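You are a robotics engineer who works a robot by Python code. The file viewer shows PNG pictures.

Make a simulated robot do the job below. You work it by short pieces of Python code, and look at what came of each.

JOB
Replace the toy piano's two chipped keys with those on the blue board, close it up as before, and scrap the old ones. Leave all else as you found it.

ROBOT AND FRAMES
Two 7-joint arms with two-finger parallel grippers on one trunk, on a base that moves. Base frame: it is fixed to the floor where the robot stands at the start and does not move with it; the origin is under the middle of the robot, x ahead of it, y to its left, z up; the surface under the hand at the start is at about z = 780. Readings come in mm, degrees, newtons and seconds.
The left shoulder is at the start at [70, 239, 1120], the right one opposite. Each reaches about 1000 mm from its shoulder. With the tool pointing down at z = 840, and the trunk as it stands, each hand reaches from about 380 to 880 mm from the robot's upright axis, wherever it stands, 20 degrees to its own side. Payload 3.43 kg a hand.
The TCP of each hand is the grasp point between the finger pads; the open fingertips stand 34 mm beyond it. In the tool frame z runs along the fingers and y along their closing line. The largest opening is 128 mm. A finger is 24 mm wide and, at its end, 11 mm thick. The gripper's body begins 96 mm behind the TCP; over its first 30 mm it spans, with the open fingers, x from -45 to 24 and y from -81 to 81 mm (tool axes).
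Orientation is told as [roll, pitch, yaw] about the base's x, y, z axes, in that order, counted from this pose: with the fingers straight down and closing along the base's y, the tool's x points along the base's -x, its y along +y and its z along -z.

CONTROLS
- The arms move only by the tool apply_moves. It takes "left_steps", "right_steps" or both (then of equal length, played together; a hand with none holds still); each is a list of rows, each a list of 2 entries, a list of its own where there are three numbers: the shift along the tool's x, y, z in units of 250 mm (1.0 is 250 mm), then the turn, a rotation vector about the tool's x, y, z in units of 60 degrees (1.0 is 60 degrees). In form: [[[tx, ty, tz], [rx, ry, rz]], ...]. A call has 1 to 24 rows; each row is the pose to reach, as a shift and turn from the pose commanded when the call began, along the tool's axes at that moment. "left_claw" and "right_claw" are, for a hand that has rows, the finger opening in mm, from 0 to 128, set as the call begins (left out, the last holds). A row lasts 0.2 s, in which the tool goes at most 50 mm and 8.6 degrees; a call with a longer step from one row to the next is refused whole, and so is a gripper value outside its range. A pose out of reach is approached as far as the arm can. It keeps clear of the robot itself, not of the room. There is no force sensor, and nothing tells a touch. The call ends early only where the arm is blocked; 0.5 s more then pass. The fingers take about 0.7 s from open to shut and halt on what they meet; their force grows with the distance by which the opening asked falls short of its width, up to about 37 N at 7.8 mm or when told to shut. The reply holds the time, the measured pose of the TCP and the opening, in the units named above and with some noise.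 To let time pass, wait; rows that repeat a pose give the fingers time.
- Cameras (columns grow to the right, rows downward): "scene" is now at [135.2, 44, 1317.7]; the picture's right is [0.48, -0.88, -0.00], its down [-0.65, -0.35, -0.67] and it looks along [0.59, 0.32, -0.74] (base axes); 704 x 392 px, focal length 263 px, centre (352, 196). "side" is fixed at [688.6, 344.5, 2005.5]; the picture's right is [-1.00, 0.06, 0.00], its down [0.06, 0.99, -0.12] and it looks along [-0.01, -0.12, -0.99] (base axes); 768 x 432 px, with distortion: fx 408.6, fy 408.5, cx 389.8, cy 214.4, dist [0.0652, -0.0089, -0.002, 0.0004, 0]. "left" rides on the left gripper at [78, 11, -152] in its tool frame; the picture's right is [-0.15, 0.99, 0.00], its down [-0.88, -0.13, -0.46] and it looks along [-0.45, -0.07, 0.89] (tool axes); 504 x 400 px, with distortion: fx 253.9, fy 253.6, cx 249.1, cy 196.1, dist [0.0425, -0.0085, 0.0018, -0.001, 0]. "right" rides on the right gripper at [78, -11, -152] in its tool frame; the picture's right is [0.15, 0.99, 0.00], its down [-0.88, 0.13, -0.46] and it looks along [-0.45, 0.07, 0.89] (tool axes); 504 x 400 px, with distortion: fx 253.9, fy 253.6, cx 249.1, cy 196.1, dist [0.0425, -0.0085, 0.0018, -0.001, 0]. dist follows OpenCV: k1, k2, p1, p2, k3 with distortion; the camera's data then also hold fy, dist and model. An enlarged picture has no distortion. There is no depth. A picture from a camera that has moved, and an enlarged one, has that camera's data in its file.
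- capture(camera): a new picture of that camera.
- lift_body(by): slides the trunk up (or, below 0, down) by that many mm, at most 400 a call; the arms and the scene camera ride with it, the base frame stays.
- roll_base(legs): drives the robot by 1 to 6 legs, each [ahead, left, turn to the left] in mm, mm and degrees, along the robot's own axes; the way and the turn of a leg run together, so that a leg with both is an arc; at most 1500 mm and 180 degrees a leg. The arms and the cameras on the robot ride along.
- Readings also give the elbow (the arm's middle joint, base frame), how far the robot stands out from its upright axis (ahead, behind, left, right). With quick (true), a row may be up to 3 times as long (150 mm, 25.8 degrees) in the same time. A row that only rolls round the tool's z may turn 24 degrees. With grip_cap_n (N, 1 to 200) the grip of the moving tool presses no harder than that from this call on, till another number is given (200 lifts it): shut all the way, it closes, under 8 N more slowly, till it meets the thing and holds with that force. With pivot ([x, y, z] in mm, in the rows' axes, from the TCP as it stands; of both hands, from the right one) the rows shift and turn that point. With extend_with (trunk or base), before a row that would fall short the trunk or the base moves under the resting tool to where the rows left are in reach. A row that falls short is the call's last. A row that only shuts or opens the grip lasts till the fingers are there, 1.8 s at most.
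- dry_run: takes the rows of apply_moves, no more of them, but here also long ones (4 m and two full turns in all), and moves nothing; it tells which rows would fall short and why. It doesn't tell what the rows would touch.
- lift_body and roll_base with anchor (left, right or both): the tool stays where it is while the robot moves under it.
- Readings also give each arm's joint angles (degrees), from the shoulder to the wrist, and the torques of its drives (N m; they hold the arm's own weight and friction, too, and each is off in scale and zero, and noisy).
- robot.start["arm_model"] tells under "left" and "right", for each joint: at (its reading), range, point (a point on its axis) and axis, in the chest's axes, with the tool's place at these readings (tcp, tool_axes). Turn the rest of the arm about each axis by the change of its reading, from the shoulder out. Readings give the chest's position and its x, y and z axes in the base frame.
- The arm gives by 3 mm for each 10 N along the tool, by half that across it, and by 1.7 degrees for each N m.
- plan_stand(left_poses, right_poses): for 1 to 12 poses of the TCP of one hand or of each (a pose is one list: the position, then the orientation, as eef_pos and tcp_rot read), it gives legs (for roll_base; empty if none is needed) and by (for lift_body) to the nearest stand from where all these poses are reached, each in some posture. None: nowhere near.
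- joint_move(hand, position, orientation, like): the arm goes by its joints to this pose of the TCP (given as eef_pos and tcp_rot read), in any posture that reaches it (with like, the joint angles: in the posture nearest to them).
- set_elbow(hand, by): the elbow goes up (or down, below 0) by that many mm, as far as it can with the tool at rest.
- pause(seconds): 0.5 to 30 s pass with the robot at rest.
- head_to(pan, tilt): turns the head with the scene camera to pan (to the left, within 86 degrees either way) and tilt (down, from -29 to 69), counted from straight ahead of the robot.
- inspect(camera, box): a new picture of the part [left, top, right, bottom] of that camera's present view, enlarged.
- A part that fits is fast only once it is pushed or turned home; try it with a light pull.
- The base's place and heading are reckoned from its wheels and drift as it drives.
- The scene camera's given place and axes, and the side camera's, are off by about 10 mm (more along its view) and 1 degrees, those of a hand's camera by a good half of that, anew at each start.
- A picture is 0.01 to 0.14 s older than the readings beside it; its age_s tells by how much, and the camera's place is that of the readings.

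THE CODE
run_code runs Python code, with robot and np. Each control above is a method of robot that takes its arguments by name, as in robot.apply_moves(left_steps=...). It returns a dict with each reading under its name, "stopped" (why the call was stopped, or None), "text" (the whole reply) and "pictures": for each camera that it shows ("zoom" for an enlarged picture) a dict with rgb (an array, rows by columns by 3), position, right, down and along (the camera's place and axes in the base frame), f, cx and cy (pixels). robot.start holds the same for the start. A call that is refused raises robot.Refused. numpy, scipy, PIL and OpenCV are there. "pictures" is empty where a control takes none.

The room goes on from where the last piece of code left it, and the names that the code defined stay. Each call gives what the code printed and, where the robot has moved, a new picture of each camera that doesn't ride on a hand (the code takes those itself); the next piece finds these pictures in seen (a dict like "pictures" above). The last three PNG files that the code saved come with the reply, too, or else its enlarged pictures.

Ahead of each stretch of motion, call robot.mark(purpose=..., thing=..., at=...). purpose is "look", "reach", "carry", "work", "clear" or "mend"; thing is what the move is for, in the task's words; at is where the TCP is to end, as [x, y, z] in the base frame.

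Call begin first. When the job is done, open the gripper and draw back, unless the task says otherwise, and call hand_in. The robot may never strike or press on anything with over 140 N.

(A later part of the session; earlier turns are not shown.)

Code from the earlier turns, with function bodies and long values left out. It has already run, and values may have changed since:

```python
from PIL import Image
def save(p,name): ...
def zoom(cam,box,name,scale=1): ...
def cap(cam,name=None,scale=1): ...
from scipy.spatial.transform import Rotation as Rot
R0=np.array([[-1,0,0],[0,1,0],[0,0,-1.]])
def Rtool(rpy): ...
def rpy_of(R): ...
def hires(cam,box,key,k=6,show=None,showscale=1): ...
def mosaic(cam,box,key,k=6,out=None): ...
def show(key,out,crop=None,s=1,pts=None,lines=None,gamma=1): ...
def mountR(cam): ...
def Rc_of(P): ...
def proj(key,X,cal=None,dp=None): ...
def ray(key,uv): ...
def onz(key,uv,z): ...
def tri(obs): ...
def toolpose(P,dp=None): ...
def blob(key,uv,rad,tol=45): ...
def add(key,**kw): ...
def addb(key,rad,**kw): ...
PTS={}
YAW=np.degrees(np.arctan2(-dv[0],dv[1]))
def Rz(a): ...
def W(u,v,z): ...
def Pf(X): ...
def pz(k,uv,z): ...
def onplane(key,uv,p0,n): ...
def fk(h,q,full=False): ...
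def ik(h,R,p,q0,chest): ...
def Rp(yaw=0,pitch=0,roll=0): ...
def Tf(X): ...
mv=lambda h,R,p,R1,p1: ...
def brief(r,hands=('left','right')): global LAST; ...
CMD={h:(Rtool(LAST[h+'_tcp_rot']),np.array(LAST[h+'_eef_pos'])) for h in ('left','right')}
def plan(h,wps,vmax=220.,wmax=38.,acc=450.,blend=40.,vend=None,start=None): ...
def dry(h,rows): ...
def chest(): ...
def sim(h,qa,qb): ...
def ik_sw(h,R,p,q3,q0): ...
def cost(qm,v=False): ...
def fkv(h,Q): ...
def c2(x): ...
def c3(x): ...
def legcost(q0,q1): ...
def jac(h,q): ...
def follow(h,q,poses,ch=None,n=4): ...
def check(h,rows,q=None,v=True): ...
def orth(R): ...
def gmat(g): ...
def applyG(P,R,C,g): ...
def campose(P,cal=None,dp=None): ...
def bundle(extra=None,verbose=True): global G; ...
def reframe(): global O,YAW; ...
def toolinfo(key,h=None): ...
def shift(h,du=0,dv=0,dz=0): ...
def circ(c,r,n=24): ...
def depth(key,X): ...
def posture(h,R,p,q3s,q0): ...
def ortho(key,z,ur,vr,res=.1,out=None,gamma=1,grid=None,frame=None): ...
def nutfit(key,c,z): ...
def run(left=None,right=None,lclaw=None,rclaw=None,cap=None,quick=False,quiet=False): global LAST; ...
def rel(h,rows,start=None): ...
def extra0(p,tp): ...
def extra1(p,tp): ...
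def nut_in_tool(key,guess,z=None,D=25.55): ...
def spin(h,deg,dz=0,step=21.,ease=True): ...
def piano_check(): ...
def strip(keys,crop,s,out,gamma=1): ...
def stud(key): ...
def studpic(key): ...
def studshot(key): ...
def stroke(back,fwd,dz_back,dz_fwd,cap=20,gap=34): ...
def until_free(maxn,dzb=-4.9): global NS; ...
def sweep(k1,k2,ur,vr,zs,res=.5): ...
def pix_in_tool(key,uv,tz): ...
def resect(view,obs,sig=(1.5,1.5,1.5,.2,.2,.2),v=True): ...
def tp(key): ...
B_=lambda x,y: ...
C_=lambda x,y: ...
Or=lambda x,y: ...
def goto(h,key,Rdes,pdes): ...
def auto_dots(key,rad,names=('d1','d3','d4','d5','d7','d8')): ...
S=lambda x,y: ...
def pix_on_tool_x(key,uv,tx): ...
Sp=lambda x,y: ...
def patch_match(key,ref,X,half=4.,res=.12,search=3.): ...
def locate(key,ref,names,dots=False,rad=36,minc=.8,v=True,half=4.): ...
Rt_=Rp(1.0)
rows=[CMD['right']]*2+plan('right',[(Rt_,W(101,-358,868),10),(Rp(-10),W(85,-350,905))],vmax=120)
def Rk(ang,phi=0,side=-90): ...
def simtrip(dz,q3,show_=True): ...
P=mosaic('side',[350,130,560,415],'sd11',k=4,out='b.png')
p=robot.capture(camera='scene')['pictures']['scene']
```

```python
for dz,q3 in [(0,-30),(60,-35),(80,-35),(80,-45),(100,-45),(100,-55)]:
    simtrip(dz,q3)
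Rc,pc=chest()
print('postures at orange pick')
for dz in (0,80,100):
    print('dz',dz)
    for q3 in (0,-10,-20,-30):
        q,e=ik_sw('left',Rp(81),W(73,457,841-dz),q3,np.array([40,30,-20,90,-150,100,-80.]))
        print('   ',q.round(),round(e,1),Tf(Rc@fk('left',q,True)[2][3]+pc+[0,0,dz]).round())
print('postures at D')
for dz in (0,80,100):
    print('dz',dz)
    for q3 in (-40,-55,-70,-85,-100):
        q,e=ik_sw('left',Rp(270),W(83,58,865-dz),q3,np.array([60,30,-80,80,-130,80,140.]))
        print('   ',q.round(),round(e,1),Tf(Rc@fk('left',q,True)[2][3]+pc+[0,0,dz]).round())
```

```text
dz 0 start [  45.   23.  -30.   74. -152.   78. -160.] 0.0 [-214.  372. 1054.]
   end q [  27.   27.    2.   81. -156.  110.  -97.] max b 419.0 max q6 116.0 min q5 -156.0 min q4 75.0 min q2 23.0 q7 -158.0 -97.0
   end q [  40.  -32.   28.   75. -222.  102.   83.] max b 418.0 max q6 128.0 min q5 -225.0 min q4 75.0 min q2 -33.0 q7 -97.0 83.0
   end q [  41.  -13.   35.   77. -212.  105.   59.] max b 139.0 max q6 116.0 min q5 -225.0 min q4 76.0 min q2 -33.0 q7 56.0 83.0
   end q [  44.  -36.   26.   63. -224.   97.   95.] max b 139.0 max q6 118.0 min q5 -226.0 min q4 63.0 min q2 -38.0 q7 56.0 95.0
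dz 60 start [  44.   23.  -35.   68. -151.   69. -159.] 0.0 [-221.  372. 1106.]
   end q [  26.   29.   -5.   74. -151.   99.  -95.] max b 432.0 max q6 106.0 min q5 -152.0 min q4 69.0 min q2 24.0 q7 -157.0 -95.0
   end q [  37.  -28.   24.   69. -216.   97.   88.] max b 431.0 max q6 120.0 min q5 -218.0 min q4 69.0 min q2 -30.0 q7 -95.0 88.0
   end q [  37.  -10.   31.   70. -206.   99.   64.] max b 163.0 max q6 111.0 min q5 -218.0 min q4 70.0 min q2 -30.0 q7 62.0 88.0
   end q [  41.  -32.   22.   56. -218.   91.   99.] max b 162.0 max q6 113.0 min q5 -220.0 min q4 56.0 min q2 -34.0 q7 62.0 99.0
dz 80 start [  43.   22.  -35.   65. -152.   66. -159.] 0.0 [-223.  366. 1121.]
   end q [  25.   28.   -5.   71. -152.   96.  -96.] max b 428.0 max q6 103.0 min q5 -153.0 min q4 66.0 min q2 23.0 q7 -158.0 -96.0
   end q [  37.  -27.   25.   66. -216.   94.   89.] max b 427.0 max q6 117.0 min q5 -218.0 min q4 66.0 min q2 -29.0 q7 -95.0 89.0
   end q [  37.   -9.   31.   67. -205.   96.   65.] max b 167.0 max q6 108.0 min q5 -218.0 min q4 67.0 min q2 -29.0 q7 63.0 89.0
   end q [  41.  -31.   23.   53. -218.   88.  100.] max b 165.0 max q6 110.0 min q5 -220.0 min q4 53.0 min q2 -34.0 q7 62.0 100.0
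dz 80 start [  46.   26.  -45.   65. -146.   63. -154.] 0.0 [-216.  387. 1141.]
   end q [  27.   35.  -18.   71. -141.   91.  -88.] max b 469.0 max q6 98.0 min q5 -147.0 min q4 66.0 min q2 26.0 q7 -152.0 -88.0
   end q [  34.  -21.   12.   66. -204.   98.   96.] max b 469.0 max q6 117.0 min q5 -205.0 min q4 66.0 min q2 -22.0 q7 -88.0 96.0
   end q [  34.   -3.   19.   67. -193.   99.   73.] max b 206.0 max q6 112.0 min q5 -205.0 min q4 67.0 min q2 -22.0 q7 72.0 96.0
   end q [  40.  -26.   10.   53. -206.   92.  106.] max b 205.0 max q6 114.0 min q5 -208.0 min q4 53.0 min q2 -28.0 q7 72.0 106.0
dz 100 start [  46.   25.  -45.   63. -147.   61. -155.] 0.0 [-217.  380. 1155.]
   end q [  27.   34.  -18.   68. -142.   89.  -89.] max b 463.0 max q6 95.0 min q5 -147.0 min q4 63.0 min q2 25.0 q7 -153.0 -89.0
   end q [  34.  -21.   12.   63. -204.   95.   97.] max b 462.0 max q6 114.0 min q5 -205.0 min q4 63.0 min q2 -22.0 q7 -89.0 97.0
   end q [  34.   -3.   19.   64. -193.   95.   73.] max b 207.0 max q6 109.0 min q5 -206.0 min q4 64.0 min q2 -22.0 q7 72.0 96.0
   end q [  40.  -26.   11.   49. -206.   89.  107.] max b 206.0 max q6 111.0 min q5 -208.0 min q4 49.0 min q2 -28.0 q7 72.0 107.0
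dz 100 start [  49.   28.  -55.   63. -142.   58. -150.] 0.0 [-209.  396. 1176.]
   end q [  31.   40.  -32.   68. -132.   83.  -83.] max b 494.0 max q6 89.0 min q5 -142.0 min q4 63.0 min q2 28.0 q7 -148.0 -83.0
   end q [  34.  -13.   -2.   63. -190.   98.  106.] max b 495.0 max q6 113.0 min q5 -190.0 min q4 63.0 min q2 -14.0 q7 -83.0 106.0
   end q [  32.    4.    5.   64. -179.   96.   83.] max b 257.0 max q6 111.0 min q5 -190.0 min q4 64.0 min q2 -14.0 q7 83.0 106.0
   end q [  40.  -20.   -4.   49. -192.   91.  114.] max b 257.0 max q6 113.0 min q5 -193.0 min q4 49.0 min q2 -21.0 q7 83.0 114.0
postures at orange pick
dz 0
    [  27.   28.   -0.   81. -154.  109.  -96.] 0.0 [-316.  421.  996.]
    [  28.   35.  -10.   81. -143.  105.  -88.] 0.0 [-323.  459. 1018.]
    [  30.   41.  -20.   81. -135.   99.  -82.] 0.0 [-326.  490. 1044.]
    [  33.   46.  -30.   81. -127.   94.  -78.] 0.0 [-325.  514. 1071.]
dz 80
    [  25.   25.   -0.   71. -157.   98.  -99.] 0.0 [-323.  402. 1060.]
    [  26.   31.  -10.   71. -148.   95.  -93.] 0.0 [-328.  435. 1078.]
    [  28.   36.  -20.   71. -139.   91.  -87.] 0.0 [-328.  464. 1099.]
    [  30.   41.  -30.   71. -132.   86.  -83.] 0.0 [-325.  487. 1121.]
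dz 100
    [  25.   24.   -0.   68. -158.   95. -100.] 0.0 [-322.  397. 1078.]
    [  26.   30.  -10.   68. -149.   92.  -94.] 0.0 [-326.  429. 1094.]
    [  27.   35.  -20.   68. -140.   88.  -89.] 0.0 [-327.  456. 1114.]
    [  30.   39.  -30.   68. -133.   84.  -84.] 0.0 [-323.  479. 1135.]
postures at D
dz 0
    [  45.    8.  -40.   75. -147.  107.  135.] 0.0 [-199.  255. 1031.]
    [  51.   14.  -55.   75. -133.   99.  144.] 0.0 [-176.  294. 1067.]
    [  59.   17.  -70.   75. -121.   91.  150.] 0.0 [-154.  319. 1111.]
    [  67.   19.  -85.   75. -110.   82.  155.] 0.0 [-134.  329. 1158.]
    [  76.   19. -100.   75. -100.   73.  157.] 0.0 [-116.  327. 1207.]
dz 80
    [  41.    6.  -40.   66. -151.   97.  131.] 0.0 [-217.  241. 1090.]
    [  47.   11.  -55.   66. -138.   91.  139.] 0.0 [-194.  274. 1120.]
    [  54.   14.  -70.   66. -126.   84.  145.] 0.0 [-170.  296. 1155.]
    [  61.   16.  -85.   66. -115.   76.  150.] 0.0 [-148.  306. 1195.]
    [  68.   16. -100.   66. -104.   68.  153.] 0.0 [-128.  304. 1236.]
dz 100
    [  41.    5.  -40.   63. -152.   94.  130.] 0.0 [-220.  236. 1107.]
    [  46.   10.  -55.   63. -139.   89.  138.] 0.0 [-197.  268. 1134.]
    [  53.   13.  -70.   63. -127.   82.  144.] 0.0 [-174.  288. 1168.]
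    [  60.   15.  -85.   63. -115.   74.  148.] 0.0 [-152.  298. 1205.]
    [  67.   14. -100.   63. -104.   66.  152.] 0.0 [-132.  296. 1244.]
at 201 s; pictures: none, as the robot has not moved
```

```python
robot.mark(purpose='reach',thing='new orange key on the blue board',at=W(73,457,841).round().tolist())
r=robot.lift_body(by=80,anchor='both'); brief(r); print(r['text'][:300])
Rc,pc=chest()
R,p=CMD['left']
posture('left',R,p,[-100,-90,-80,-70,-60,-50,-40,-35,-30],LAST['left_joint angles'])
print(Pf(CMD['left'][1]),Pf(CMD['right'][1]))
```

```text
t 202.9 stopped None base [66.0, -36.5, 20.5] chest [74.7, -34.5, 1396.5] out [836.0, 299.0, 529.0, 518.0]
  left uvz [255.8 241.7 918.2] rpy [ -0.2 -30.1  -7.7] gap 104.6 q [  71.   34.  -99.   68. -124.   44. -128.] elbow(bench) [-167.  433. 1266.]
  right uvz [  85.8 -348.8  904.9] rpy [ 0.2 -0.1 -9.7] gap 20.7 q [  76.   32. -106.   60.  -89.   63. -148.] elbow(bench) [-150. -457. 1294.]
t: 202.9
left_eef_pos: [725.1, 518.2, 918.2]
left_tcp_rot: [-0.2, -30.1, 20.5]
left_finger_gap: 104.6
left_joint angles: [70.8, 33.8, -99.2, 67.6, -123.8, 43.5, -127.7]
left_joint torques: [26.34, 2.89, 5.59, 1.86, -0.7, -0.46, 0.18]
left_elbow: [306.9, 533.2, 1266.4]
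right_eef_pos: [853.9, -82.6, 9
    [  71.   33. -100.   65. -122.   43. -129.] 0.0 elbow [-163.  426. 1268.]
    [  66.   33.  -90.   65. -126.   47. -133.] 0.0 elbow [-174.  428. 1245.]
    [  61.   33.  -80.   65. -130.   51. -137.] 0.0 elbow [-184.  426. 1221.]
    [  57.   32.  -70.   65. -134.   55. -142.] 0.0 elbow [-194.  420. 1198.]
    [  52.   30.  -60.   65. -139.   58. -146.] 0.0 elbow [-203.  410. 1175.]
    [  48.   27.  -50.   65. -144.   62. -151.] 0.0 elbow [-212.  396. 1152.]
    [  45.   24.  -40.   65. -149.   65. -157.] 0.0 elbow [-219.  377. 1131.]
    [  43.   22.  -35.   65. -152.   66. -159.] 0.0 elbow [-223.  366. 1121.]
    [  42.   20.  -30.   65. -155.   68. -162.] 0.0 elbow [-226.  354. 1112.]
[257.2274108  243.80826896 918.12688848] [  85. -350.  905.]
at 203 s; pictures: scene, side
```

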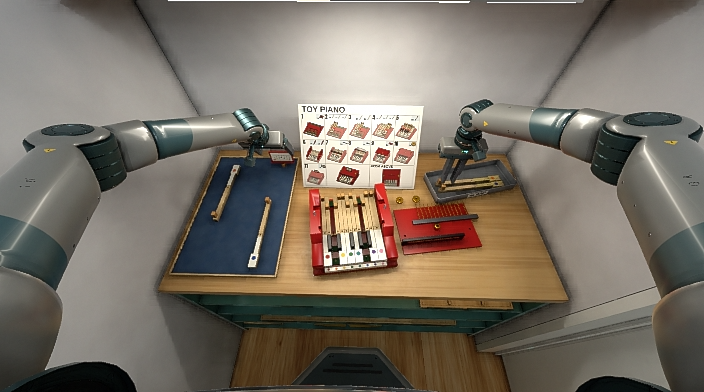

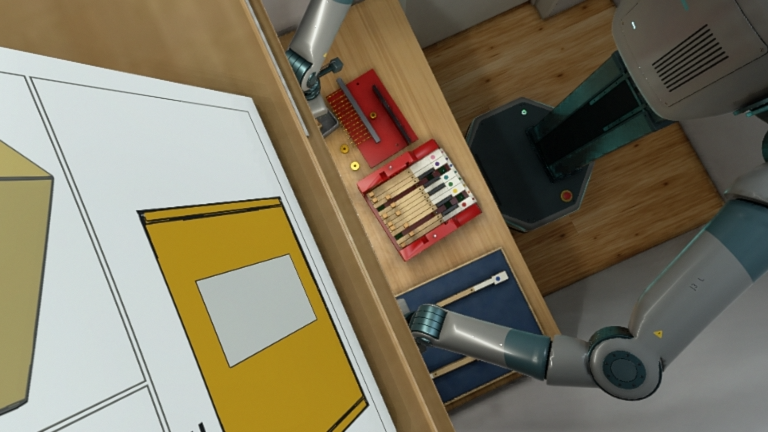

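```python
r=robot.set_elbow(hand='left',by=-142); brief(r,['left'])
rows=plan('left',[(Rp(20,15),W(190,330,925),60),(Rp(78),W(78,447,905),25),(Rp(81),W(73.5,459,880))])
ok,Q,E=check('left',rows); print(ok); dry('left',rows)
print(Q[::3].round())
```

```text
t 205.1 stopped None base [66.0, -36.5, 20.5] chest [74.7, -34.9, 1396.0] out [836.0, 299.0, 483.0, 519.0]
  left uvz [253.7 243.3 919.4] rpy [ -0.2 -29.9  -8. ] gap 104.6 q [  44.   24.  -39.   68. -150.   66. -157.] elbow(bench) [-226.  380. 1125.]
left 15 rows; end q [  26.   32.   -9.   76. -147.  100.  -91.] margins [ 92.  47. 109.  64.  14.  12.  17.] elbow b 377.0 445.0 zmin 1085.0 end elbow [-326.  445. 1085.]
True
left 15 every row is in reach
[[  44.   24.  -38.   66. -150.   67. -155.]
 [  42.   27.  -34.   71. -150.   82. -140.]
 [  39.   29.  -28.   74. -149.   92. -124.]
 [  34.   31.  -20.   77. -148.   98. -108.]
 [  28.   32.  -11.   78. -146.  103.  -94.]]
at 205 s; pictures: scene, side
```

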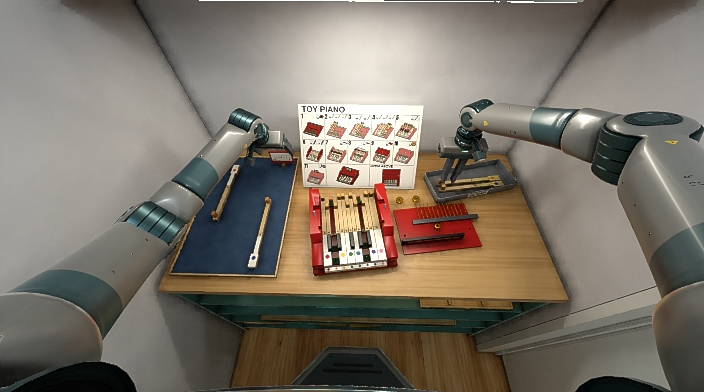

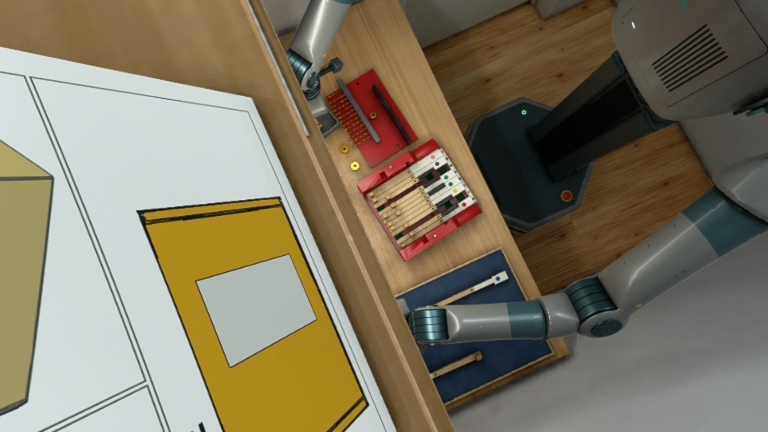

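```python
rows=plan('left',[(Rp(22,15),W(185,330,912),70),(Rp(81),W(73.5,459,880))])
ok,Q,E=check('left',rows); print(ok,Q[:,5].max()); assert ok
r=run(left=rows,lclaw=21,cap=200)
mosaic('left',[20,0,490,290],'o0',k=3,out='a.png')
```

```text
left 14 rows; end q [  26.   32.   -9.   76. -147.  100.  -91.] margins [ 92.  47. 109.  64.  13.  15.  17.] elbow b 377.0 444.0 zmin 1085.0 end elbow [-326.  444. 1085.]
True 99.98068864165445
t 208.7 stopped None base [66.0, -36.5, 20.5] chest [72.1, -34.2, 1395.4] out [778.0, 299.0, 592.0, 517.0]
  left uvz [ 71.7 457.9 878.4] rpy [ 0.   0.  80.8] gap 20.8 q [  29.   41.  -23.   78. -134.   94.  -82.] elbow(bench) [-331.  494. 1117.]
   read-cmd [-1.8 -1.1 -1.6] [-0.   -0.   -0.16] tq [19.03, 10.97, 3.87, 4.75, -0.05, 0.05, 0.09]
at 209 s; pictures: scene, side, a.png
```

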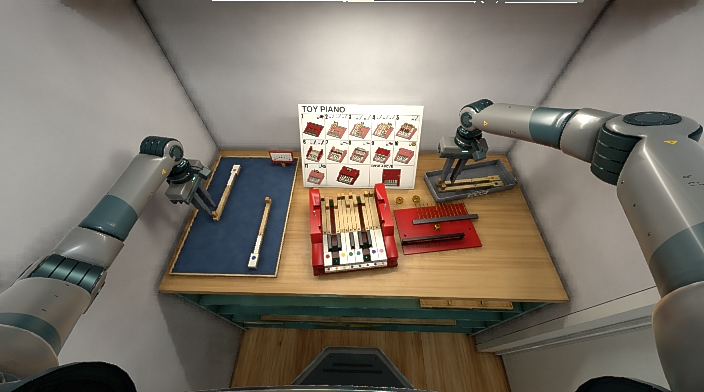

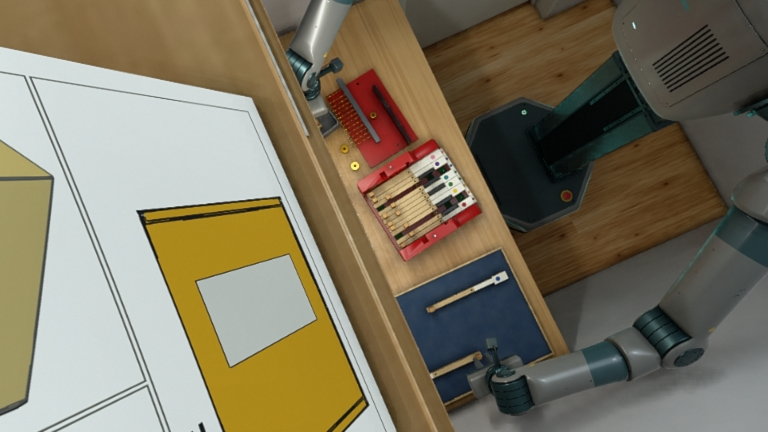

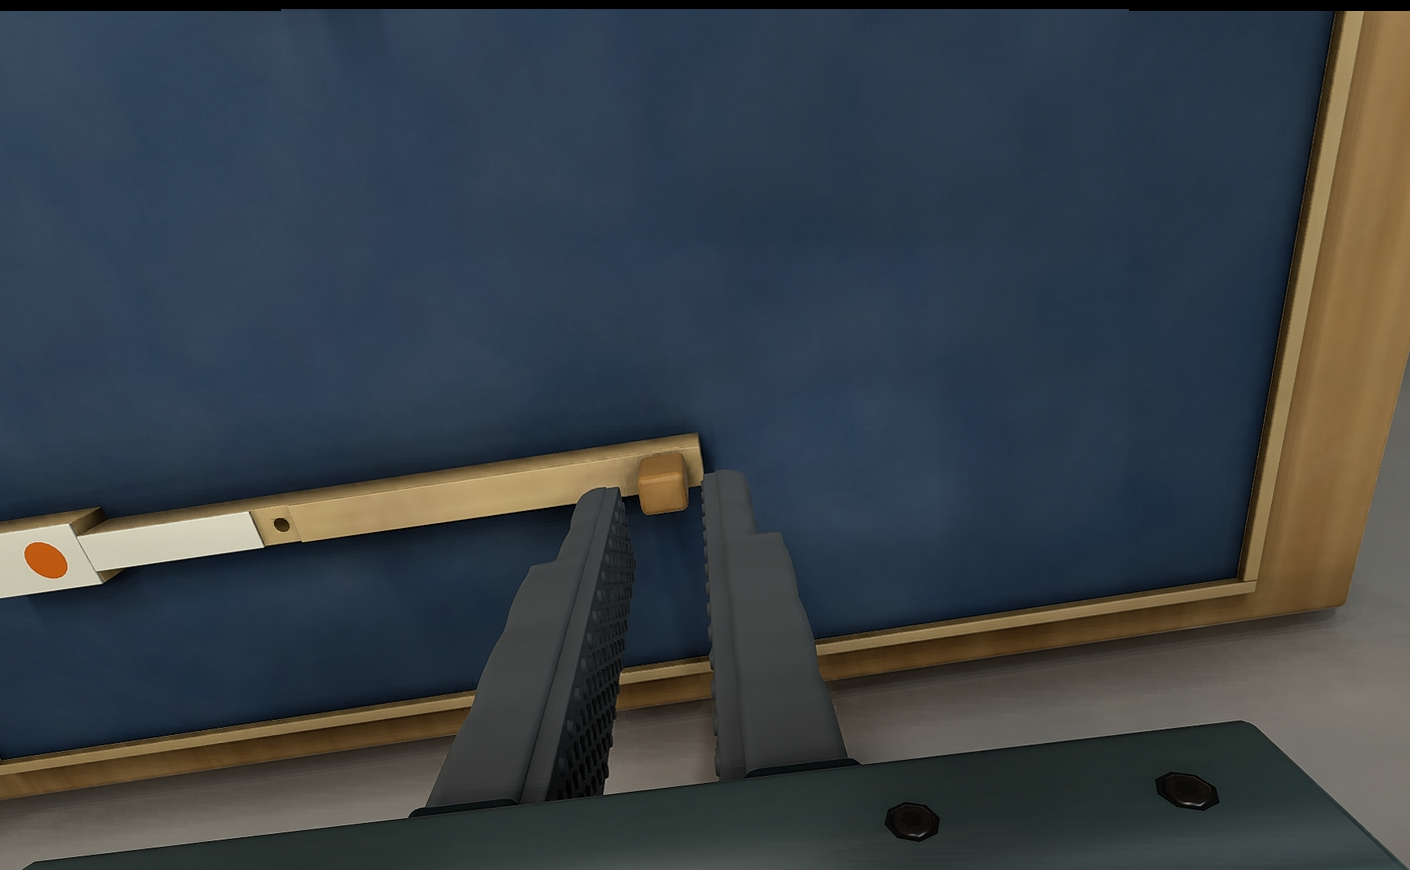

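```python
r=robot.set_elbow(hand='left',by=-40); brief(r,['left']); print(r['left_joint torques'])
mosaic('left',[20,0,490,290],'o1',k=3)
mosaic('left',[195,125,295,205],'o1z',k=6,out='a.png')
```

```text
t 209.7 stopped None base [66.0, -36.5, 20.5] chest [72.4, -34.5, 1395.8] out [777.0, 299.0, 546.0, 518.0]
  left uvz [ 72.  457.7 878.8] rpy [-0.1  0.1 80.8] gap 20.8 q [  26.   32.   -7.   78. -148.  101.  -92.] elbow(bench) [-334.  443. 1080.]
[18.63, 10.41, 2.76, 6.42, -0.32, 0.09, -0.03]
at 210 s; pictures: scene, side, a.png
```

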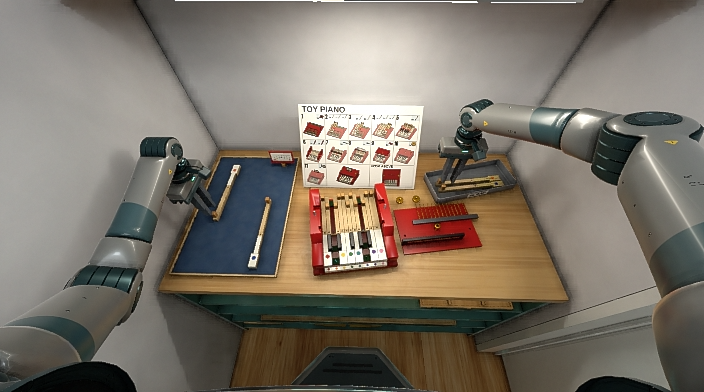

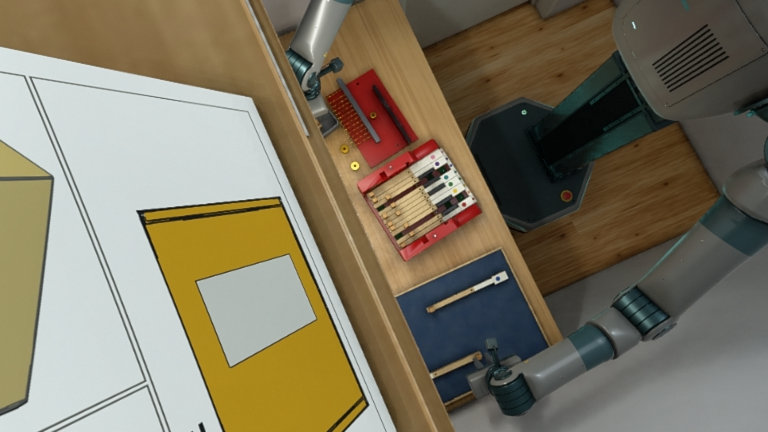

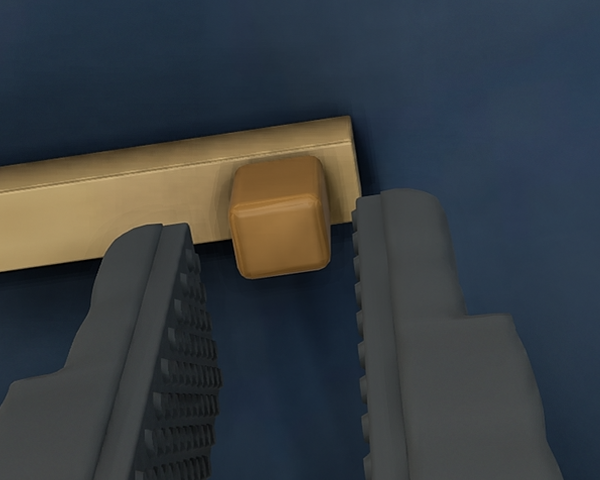

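```python
Rt,pt=tp('o1')
hole=blob('o1',(281,525),15,tol=40); dot=blob('o1',(46,560),40)
print(hole,dot)
for z in (803,805,807):
    h=Pf(onz('o1',hole,z)); d=Pf(onz('o1',dot,z+1.9)); m=Pf(onz('o1z',(281,240),z+23))
    print(z,h.round(1),d.round(1),m.round(1),'ham-hole',np.linalg.norm((h-m)[:2]).round(1),'hole-dot',np.linalg.norm((h-d)[:2]).round(1),np.degrees(np.arctan2(*(h-m)[1::-1])).round(2),np.degrees(np.arctan2(*(d-h)[1::-1])).round(2))
for k in ['noham','nohole','nbham','nbhole','d1','d3','d4']: print(k,Pf(PTS[k]).round(1))
show('o1','b.png',crop=(0,400,800,700),s=2,pts=[hole,dot])
```

```text
tool [ 72.07 458.48 880.12] [-0.12 -0.07 80.86] cmd [ 73.5 459.  880. ]
(np.float64(284.2), np.float64(524.7)) (np.float64(49.5), np.float64(560.0))
803 [200.1 436.9 803. ] [281.  423.6 804.9] [ 73.  457.9 826. ] ham-hole 128.8 hole-dot 82.0 -9.36 -9.33
805 [198.8 436.5 805. ] [279.  423.3 806.9] [ 72.7 457.2 828. ] ham-hole 127.8 hole-dot 81.3 -9.33 -9.33
807 [197.5 436.  807. ] [277.  423.  808.9] [ 72.5 456.5 830. ] ham-hole 126.7 hole-dot 80.6 -9.29 -9.34
noham [ 73.  457.  827.3]
nohole [199.1 437.2 805.2]
nbham [112.9 281.4 827.3]
nbhole [-14.6 299.2 805.2]
d1 [-126.9   82.1  829. ]
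d3 [-126.8   35.1  829. ]
d4 [-126.8   11.7  829. ]
at 210 s; pictures: b.png
```

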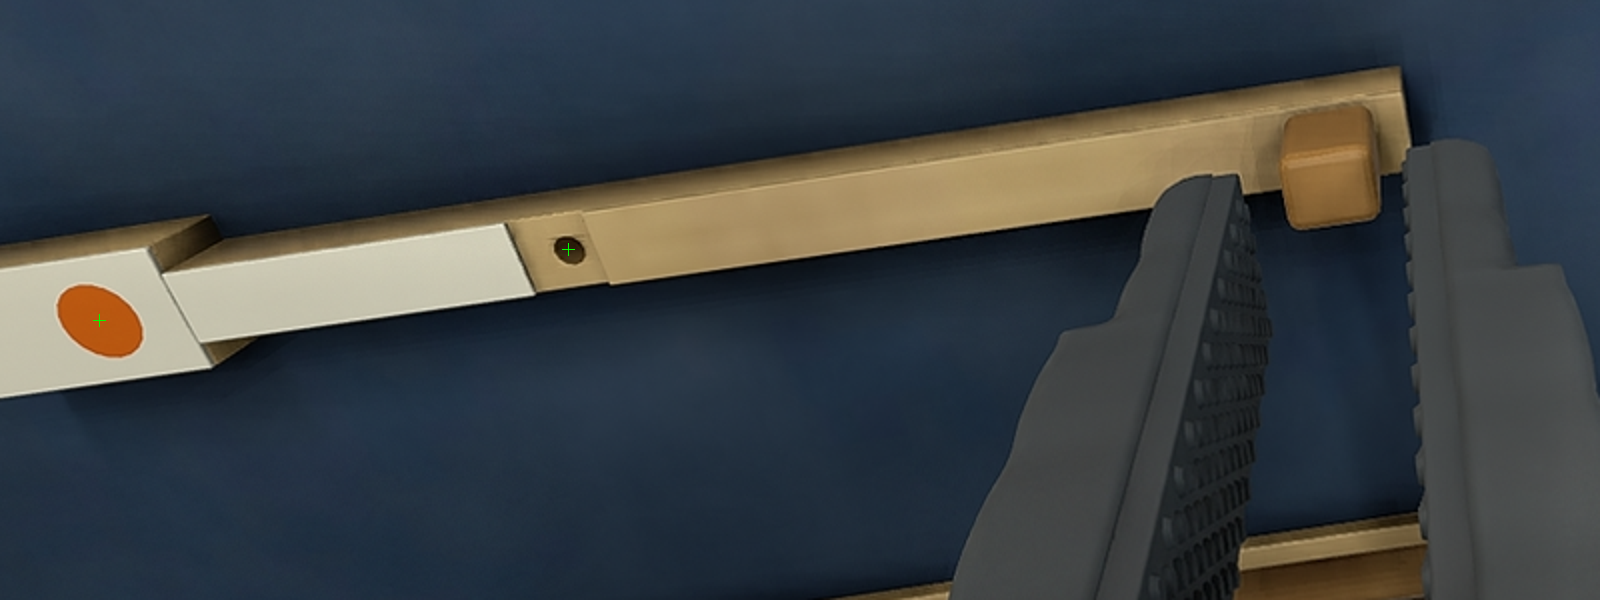

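```python
Rg,pg=goto('left','o1',Rp(80.67),W(72.7,457.2,842.4))
rows=plan('left',[(Rg,pg)],vmax=80)
r=run(left=rows)
mosaic('left',[20,0,490,290],'o2',k=3)
mosaic('left',[190,130,300,218],'o2z',k=6,out='a.png')
Rt,pt=tp('o2')
```

```text
t 211.0 stopped None base [66.0, -36.5, 20.5] chest [72.1, -34.2, 1395.1] out [777.0, 299.0, 565.0, 518.0]
  left uvz [ 71.7 458.5 842.2] rpy [ 0.  -0.1 80.7] gap 20.8 q [  27.   36.  -18.   73. -140.   92.  -87.] elbow(bench) [-334.  465. 1092.]
   read-cmd [-2.4  0.8 -0.1] [ 0.15 -0.15 -0.07] tq [18.68, 10.89, 2.78, 6.46, -0.12, -0.2, 0.09]
tool [ 72.07 458.68 842.67] [-0.01 -0.27 80.88] cmd [ 74.13 457.72 842.28]
at 211 s; pictures: scene, side, a.png
```

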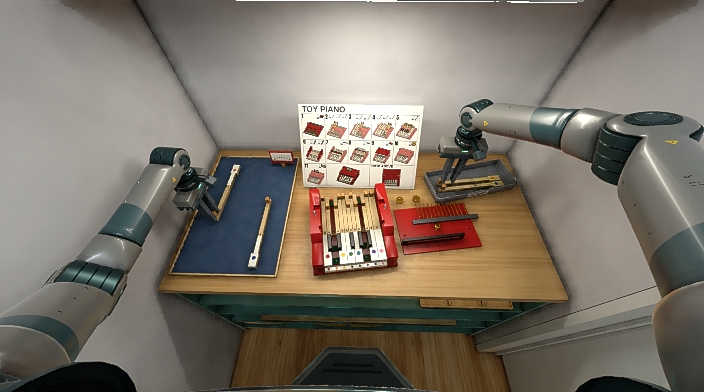

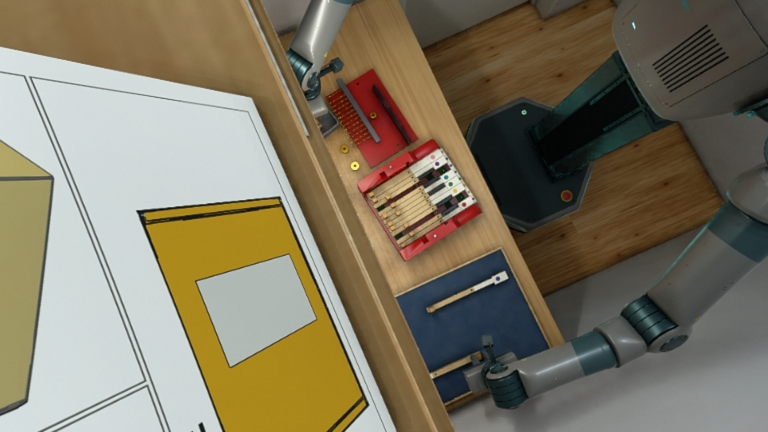

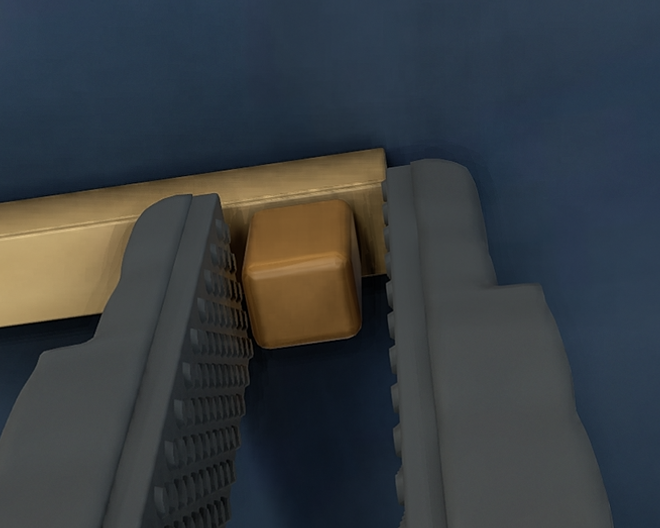

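```python
Rc,pc=chest()
def worst(h,rows,q0,step=1,q5lim=-132,q6lim=92):
    q=np.array(q0,float)
    for R,p in rows[::step]:
        res=[]; qq=q.copy()
        for q3 in range(-10,-111,-5):
            qq,e=ik_sw(h,R,p,q3,qq); 
            if q3==-10: q=qq.copy()
            res.append((q3,qq[4],qq[5],Tf(Rc@fk(h,qq,True)[2][3]+pc)[1],e,qq[6]))
        res=np.array(res); okk=(res[:,1]>=q5lim)&(res[:,2]<=q6lim)
        i=np.argmax(okk); print(Pf(p).round(),'eq',res[i].round(),'max b',res[:,3].max().round())
wp=[(CMD['left'][0],shift('left',0,-2,16),8),(Rp(84),W(80,395,890),40),(Rp(110),W(95,300,935),60),(Rp(180),W(95,200,945),60),(Rp(270),W(83,59,935),25),(Rp(270),W(83,59,900))]
rows=plan('left',wp)
print(len(rows)); worst('left',rows[:16],LAST['left_joint angles'])
def keyends(rows,L=238):
    o=[]
    for R,p in rows:
        hd=p-R[:,1]*L*np.sign(np.dot(-CMD['left'][0][:,1],Rz(YAW)[:,0])); o.append(np.r_[Pf(hd)[:2],Tf(hd)[:2],p[2]-54])
    return np.array(o)
print(keyends(rows).round()[::2])
```

```text
30
[ 74. 457. 851.] eq [ -30. -132.   88.  490.    0.  -83.] max b 542.0
[ 76. 440. 867.] eq [ -35. -129.   88.  498.    0.  -77.] max b 542.0
[ 79. 404. 885.] eq [ -35. -130.   92.  486.    0.  -71.] max b 535.0
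[ 84. 369. 902.] eq [ -45. -125.   90.  490.    0.  -57.] max b 524.0
[ 88. 342. 915.] eq [ -50. -123.   90.  485.    0.  -45.] max b 513.0
[ 92. 319. 925.] eq [ -55. -121.   90.  481.    0.  -35.] max b 503.0
[ 94. 300. 932.] eq [ -55. -121.   91.  471.    0.  -26.] max b 495.0
[ 95. 286. 936.] eq [ -60. -119.   89.  469.    0.  -16.] max b 487.0
[ 95. 274. 938.] eq [ -60. -119.   90.  463.    0.   -7.] max b 481.0
[ 95. 263. 939.] eq [ -60. -120.   91.  456.    0.    1.] max b 475.0
[ 95. 253. 940.] eq [ -60. -120.   91.  450.    0.    9.] max b 469.0
[ 95. 242. 941.] eq [ -60. -121.   92.  443.    0.   17.] max b 463.0
[ 95. 232. 942.] eq [ -65. -118.   89.  442.    0.   27.] max b 456.0
[ 95. 221. 943.] eq [ -65. -118.   90.  436.    0.   35.] max b 450.0
[ 95. 210. 943.] eq [ -65. -119.   90.  428.    0.   43.] max b 443.0
[ 94. 199. 944.] eq [ -65. -119.   91.  421.    0.   51.] max b 436.0
[[ 309.  419.  249.  457.  797.]
 [ 316.  380.  261.  420.  831.]
 [ 324.  377.  269.  418.  861.]
 [ 312.  395.  255.  434.  878.]
 [ 282.  421.  221.  456.  884.]
 [ 238.  443.  175.  471.  886.]
 [ 185.  452.  121.  473.  888.]
 [ 125.  446.   62.  459.  889.]
 [  63.  424.    4.  428.  890.]
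 [   1.  385.  -52.  382.  889.]
 [ -54.  331.  -99.  321.  887.]
 [-100.  265. -135.  249.  885.]
 [-133.  189. -157.  169.  884.]
 [-151.  106. -165.   85.  882.]
 [-155.   59. -162.   37.  855.]]
at 211 s; pictures: none, as the robot has not moved
```

```python
r=run(left=[CMD['left']],lclaw=0,cap=200)
mosaic('left',[20,0,490,290],'o3',k=3,out='a.png')
wp=[(CMD['left'][0],shift('left',0,-3,14),8),(Rp(85),W(92,385,872),40),(Rp(105),W(100,295,930),60),(Rp(180),W(95,195,945),60),(Rp(270),W(83,59,935),25),(Rp(270),W(83,59,900))]
rows=plan('left',wp)
print(len(rows)); worst('left',rows[:9],LAST['left_joint angles'],q5lim=-134,q6lim=94); print(keyends(rows).round()[:10])
dry('left',rows)
```

```text
t 211.6 stopped None base [66.0, -36.5, 20.5] chest [72.1, -34.3, 1395.1] out [777.0, 299.0, 565.0, 518.0]
  left uvz [ 71.9 459.  842.1] rpy [ 0.1  0.  80.7] gap 12.6 q [  27.   36.  -18.   73. -140.   92.  -87.] elbow(bench) [-333.  463. 1093.]
   read-cmd [-2.3  1.3 -0.2] [ 0.07 -0.04 -0.07] tq [17.99, 11.08, 3.96, 6.45, -0.29, -0.13, 0.1]
30
[ 74. 456. 851.] eq [ -30. -132.   88.  489.    0.  -82.] max b 542.0
[ 79. 436. 861.] eq [ -30. -133.   90.  482.    0.  -79.] max b 537.0
[ 88. 397. 871.] eq [ -35. -132.   90.  472.    0.  -72.] max b 522.0
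[ 94. 359. 889.] eq [ -40. -130.   92.  465.    0.  -60.] max b 510.0
[ 97. 327. 909.] eq [ -45. -128.   93.  461.    0.  -48.] max b 500.0
[ 99. 304. 922.] eq [ -50. -125.   92.  460.    0.  -36.] max b 491.0
[ 99. 287. 929.] eq [ -50. -125.   94.  451.    0.  -28.] max b 484.0
[ 99. 275. 933.] eq [ -55. -123.   92.  453.    0.  -17.] max b 478.0
[ 98. 264. 935.] eq [ -55. -123.   93.  447.    0.   -9.] max b 473.0
[[309. 418. 249. 456. 797.]
 [315. 402. 256. 442. 807.]
 [325. 376. 271. 417. 817.]
 [332. 362. 279. 405. 835.]
 [333. 361. 280. 403. 855.]
 [328. 368. 274. 409. 868.]
 [318. 380. 263. 420. 875.]
 [304. 395. 247. 433. 879.]
 [286. 411. 227. 446. 881.]
 [265. 424. 205. 456. 882.]]
left 24 every row is in reach
at 212 s; pictures: scene, side, a.png
```

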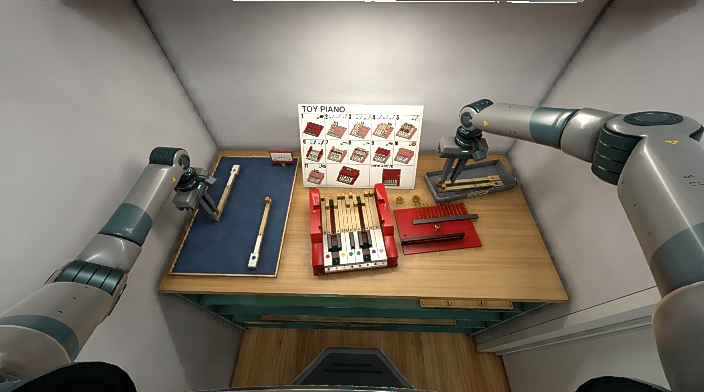

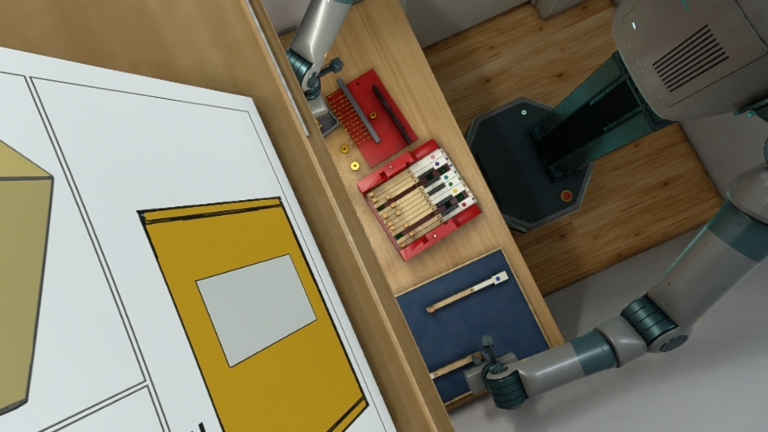

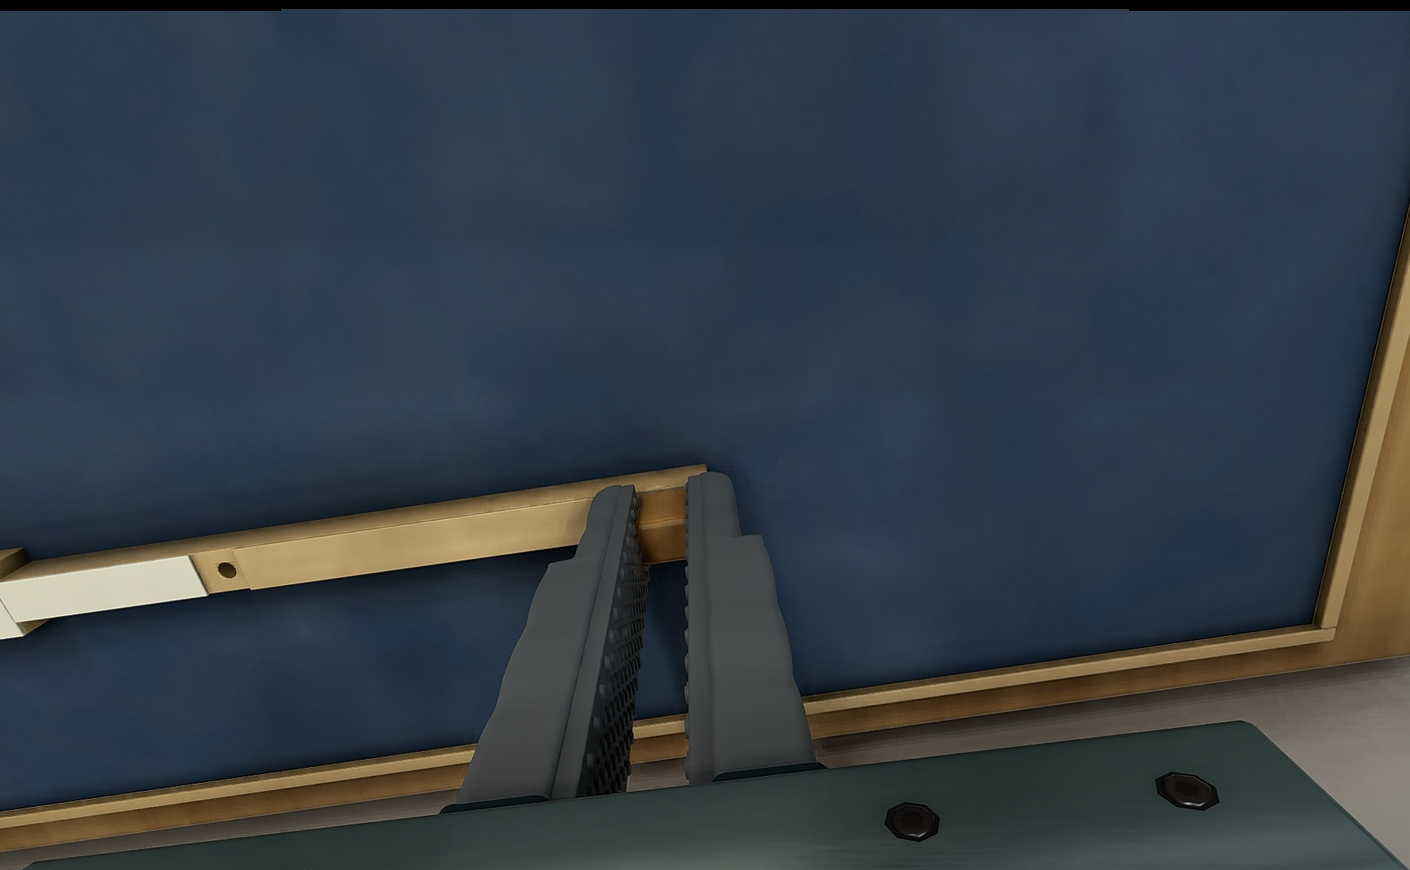

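```python
wp=[(CMD['left'][0],shift('left',0,-3,14),8),(Rp(85),W(92,385,872),40),(Rp(105),W(100,295,930),60),(Rp(180),W(95,195,962),60),(Rp(270),W(84,59.5,962),22),(Rp(270),W(84,59.5,910))]
rows=plan('left',wp)
def clear_to(rows,X,sgn,L=238):
    o=[]
    for R,p in rows:
        a=p+R[:,1]*sgn*L; t=np.clip(np.dot((X-p)[:2],(a-p)[:2])/L**2,-.05,1); o.append((np.linalg.norm((p+t*(a-p)-X)[:2]),p[2]-54-X[2]))
    return np.array(o)
print(clear_to(rows,W(0,112.3,889),-1).round()[-10:].tolist())
print(keyends(rows).round()[-8:])
dry('left',rows)
robot.mark(purpose='carry',thing='new orange key to its slot in the piano',at=W(83,58.3,865).round().tolist())
r=run(left=rows)
mosaic('left',[20,0,490,290],'o4',k=3,out='a.png')
```

```text
[[85.0, 19.0], [70.0, 19.0], [52.0, 19.0], [32.0, 19.0], [10.0, 19.0], [13.0, 19.0], [36.0, 19.0], [52.0, 2.0], [53.0, -24.0], [53.0, -33.0]]
[[-105.  252. -138.  236.  908.]
 [-122.  215. -151.  196.  908.]
 [-136.  175. -159.  154.  908.]
 [-146.  133. -163.  112.  908.]
 [-152.   91. -163.   70.  908.]
 [-154.   60. -161.   38.  891.]
 [-154.   60. -161.   38.  865.]
 [-154.   60. -161.   38.  856.]]
left 24 every row is in reach
t 219.0 stopped None base [66.0, -36.5, 20.5] chest [75.0, -36.2, 1394.4] out [777.0, 299.0, 393.0, 520.0]
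  left uvz [ 81.5  57.8 909.8] rpy [  0.2  -0.1 -90.4] gap 12.6 q [  49.   12.  -54.   74. -136.   97.  142.] elbow(bench) [-193.  292. 1128.]
   read-cmd [-2.5 -1.7 -0.2] [-0.1  -0.2  -0.36] tq [25.58, 1.98, 3.42, 5.3, -0.28, -0.16, 0.12]
at 219 s; pictures: scene, side, a.png
```

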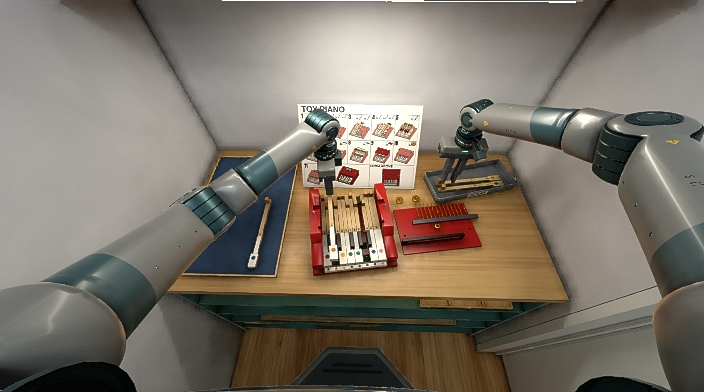

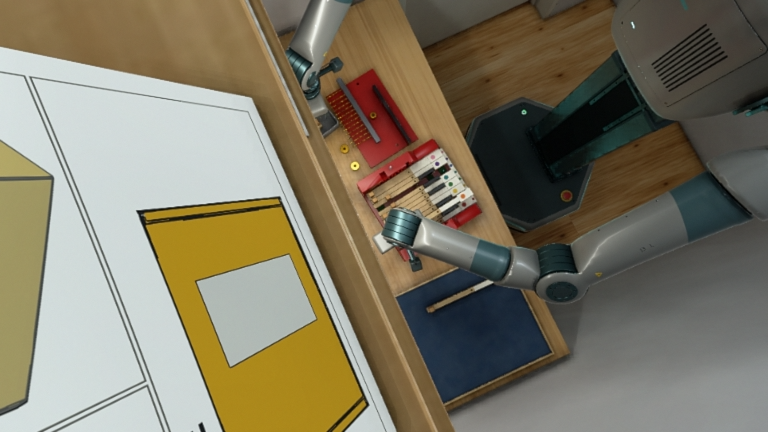

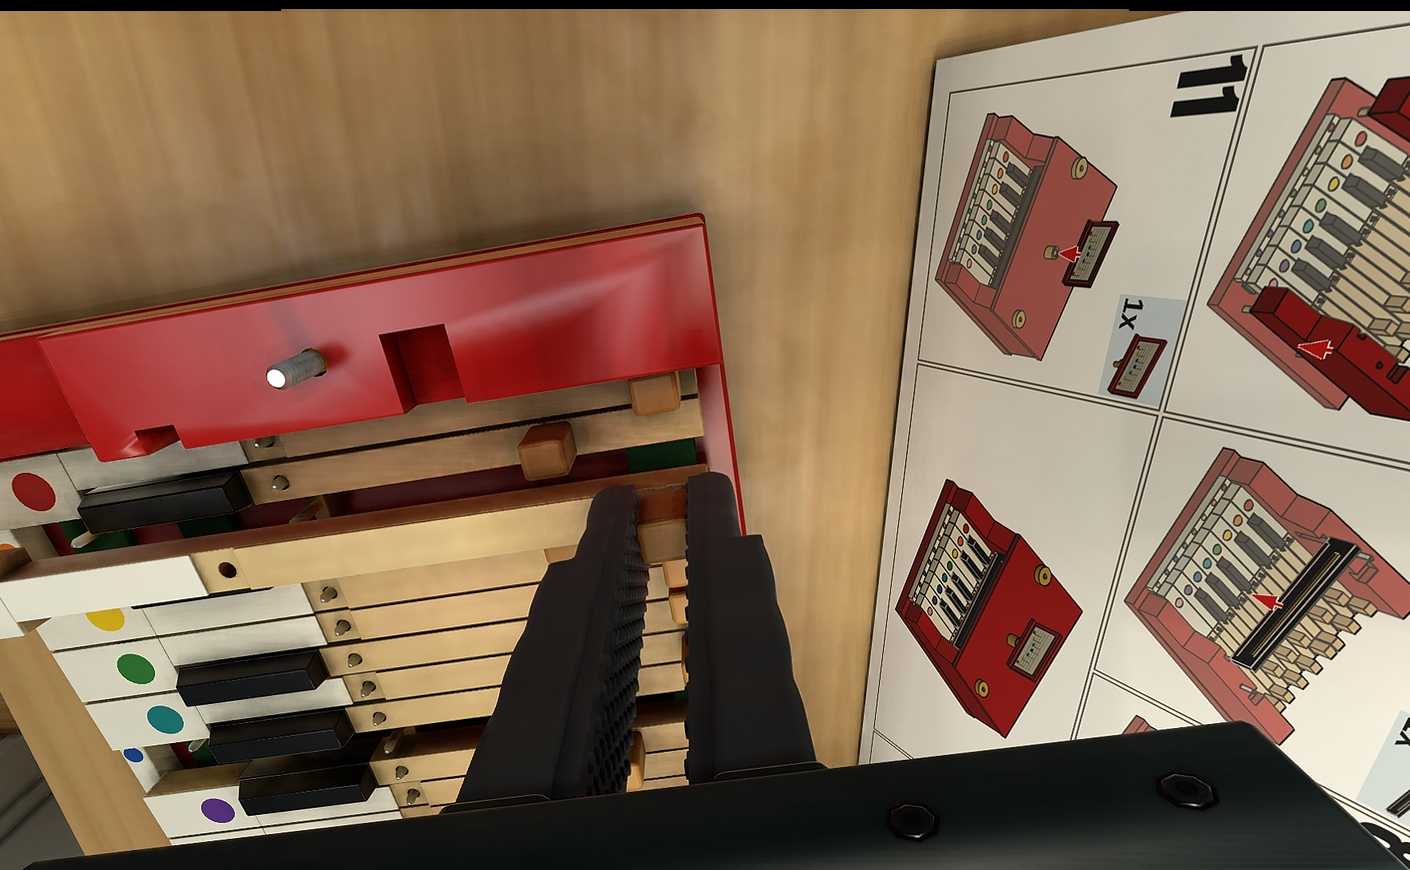

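```python
mosaic('scene',[300,170,405,282],'o4s',k=6)
show('o4s','a.png',s=2)
P=mosaic('side',[370,135,490,260],'o4d',k=6); P['view']='sd'
show('o4d','b.png',s=1.6)
print({k:Pf(v).round(1).tolist() for k,v in PTS.items()})
```

```text
{'d1': [-126.9, 82.1, 829.0], 'd3': [-126.8, 35.1, 829.0], 'd4': [-126.8, 11.7, 829.0], 'd5': [-126.8, -11.8, 829.0], 'd7': [-126.8, -58.8, 829.0], 'd8': [-126.8, -82.3, 829.0], 'nbdot': [-95.2, 312.4, 806.4], 'lFL': [-64.4, 129.7, 877.3], 'lFR': [-64.4, -129.6, 877.3], 'lBL': [104.5, 129.7, 877.3], 'lBR': [104.5, -129.5, 877.3], 'nutL': [0.0, 112.5, 891.6], 'nutR': [-0.0, -112.5, 891.6], 'nbhole': [-14.6, 299.2, 805.2], 'sock': [297.4, 235.1, 808.6], 'nbham': [112.9, 281.4, 827.3], 'bFR': [-154.4, 242.9, 788.4], 'bBR': [337.4, 175.8, 791.6], 'postBR': [123.6, -255.6, 786.5], 'trFL': [50.6, -324.3, 814.9], 'trBL': [173.2, -309.5, 816.0], 'nohole': [199.1, 437.2, 805.2], 'noham': [73.0, 457.0, 827.3], 'n1': [12.2, 29.6, 914.1], 'n4': [12.2, 0.2, 926.7], 'n7': [12.3, -28.9, 914.0], 'boss': [15.3, 0.0, 895.4], 'studR': [0.3, -112.5, 888.1], 'studL': [-0.0, 112.2, 888.9], 'N1': [76.2, -189.5, 796.0], 'N2': [75.3, -250.4, 795.8], 'hamD': [82.7, 58.3, 850.1], 'hamA': [82.7, -37.1, 850.8], 'barFL': [20.0, 113.8, 869.1], 'barFR': [19.7, -114.8, 869.8], 'ckL': [102.8, 96.0, 868.7], 'ckR': [102.0, -96.5, 869.8], 'rod1': [101.7, 86.7, 865.4], 'rod13': [89.8, -82.4, 864.7], 'ckLo': [102.6, 128.4, 869.3], 'fallFL': [-52.0, 100.9, 869.0], 'fallFR': [-52.3, -101.1, 869.4], 'slotLF': [18.8, 115.9, 869.4], 'slotLB': [35.7, 116.0, 868.9], 'fsLF': [-53.3, 102.3, 868.9], 'fsLB': [-42.5, 102.3, 868.8], 'pinD': [-45.2, 58.2, 833.0], 'pinA': [-44.6, -36.3, 834.2], 'pinE': [-45.2, 30.0, 833.0], 'pinG': [-44.6, -9.6, 834.2]}
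at 219 s; pictures: a.png, b.png
```

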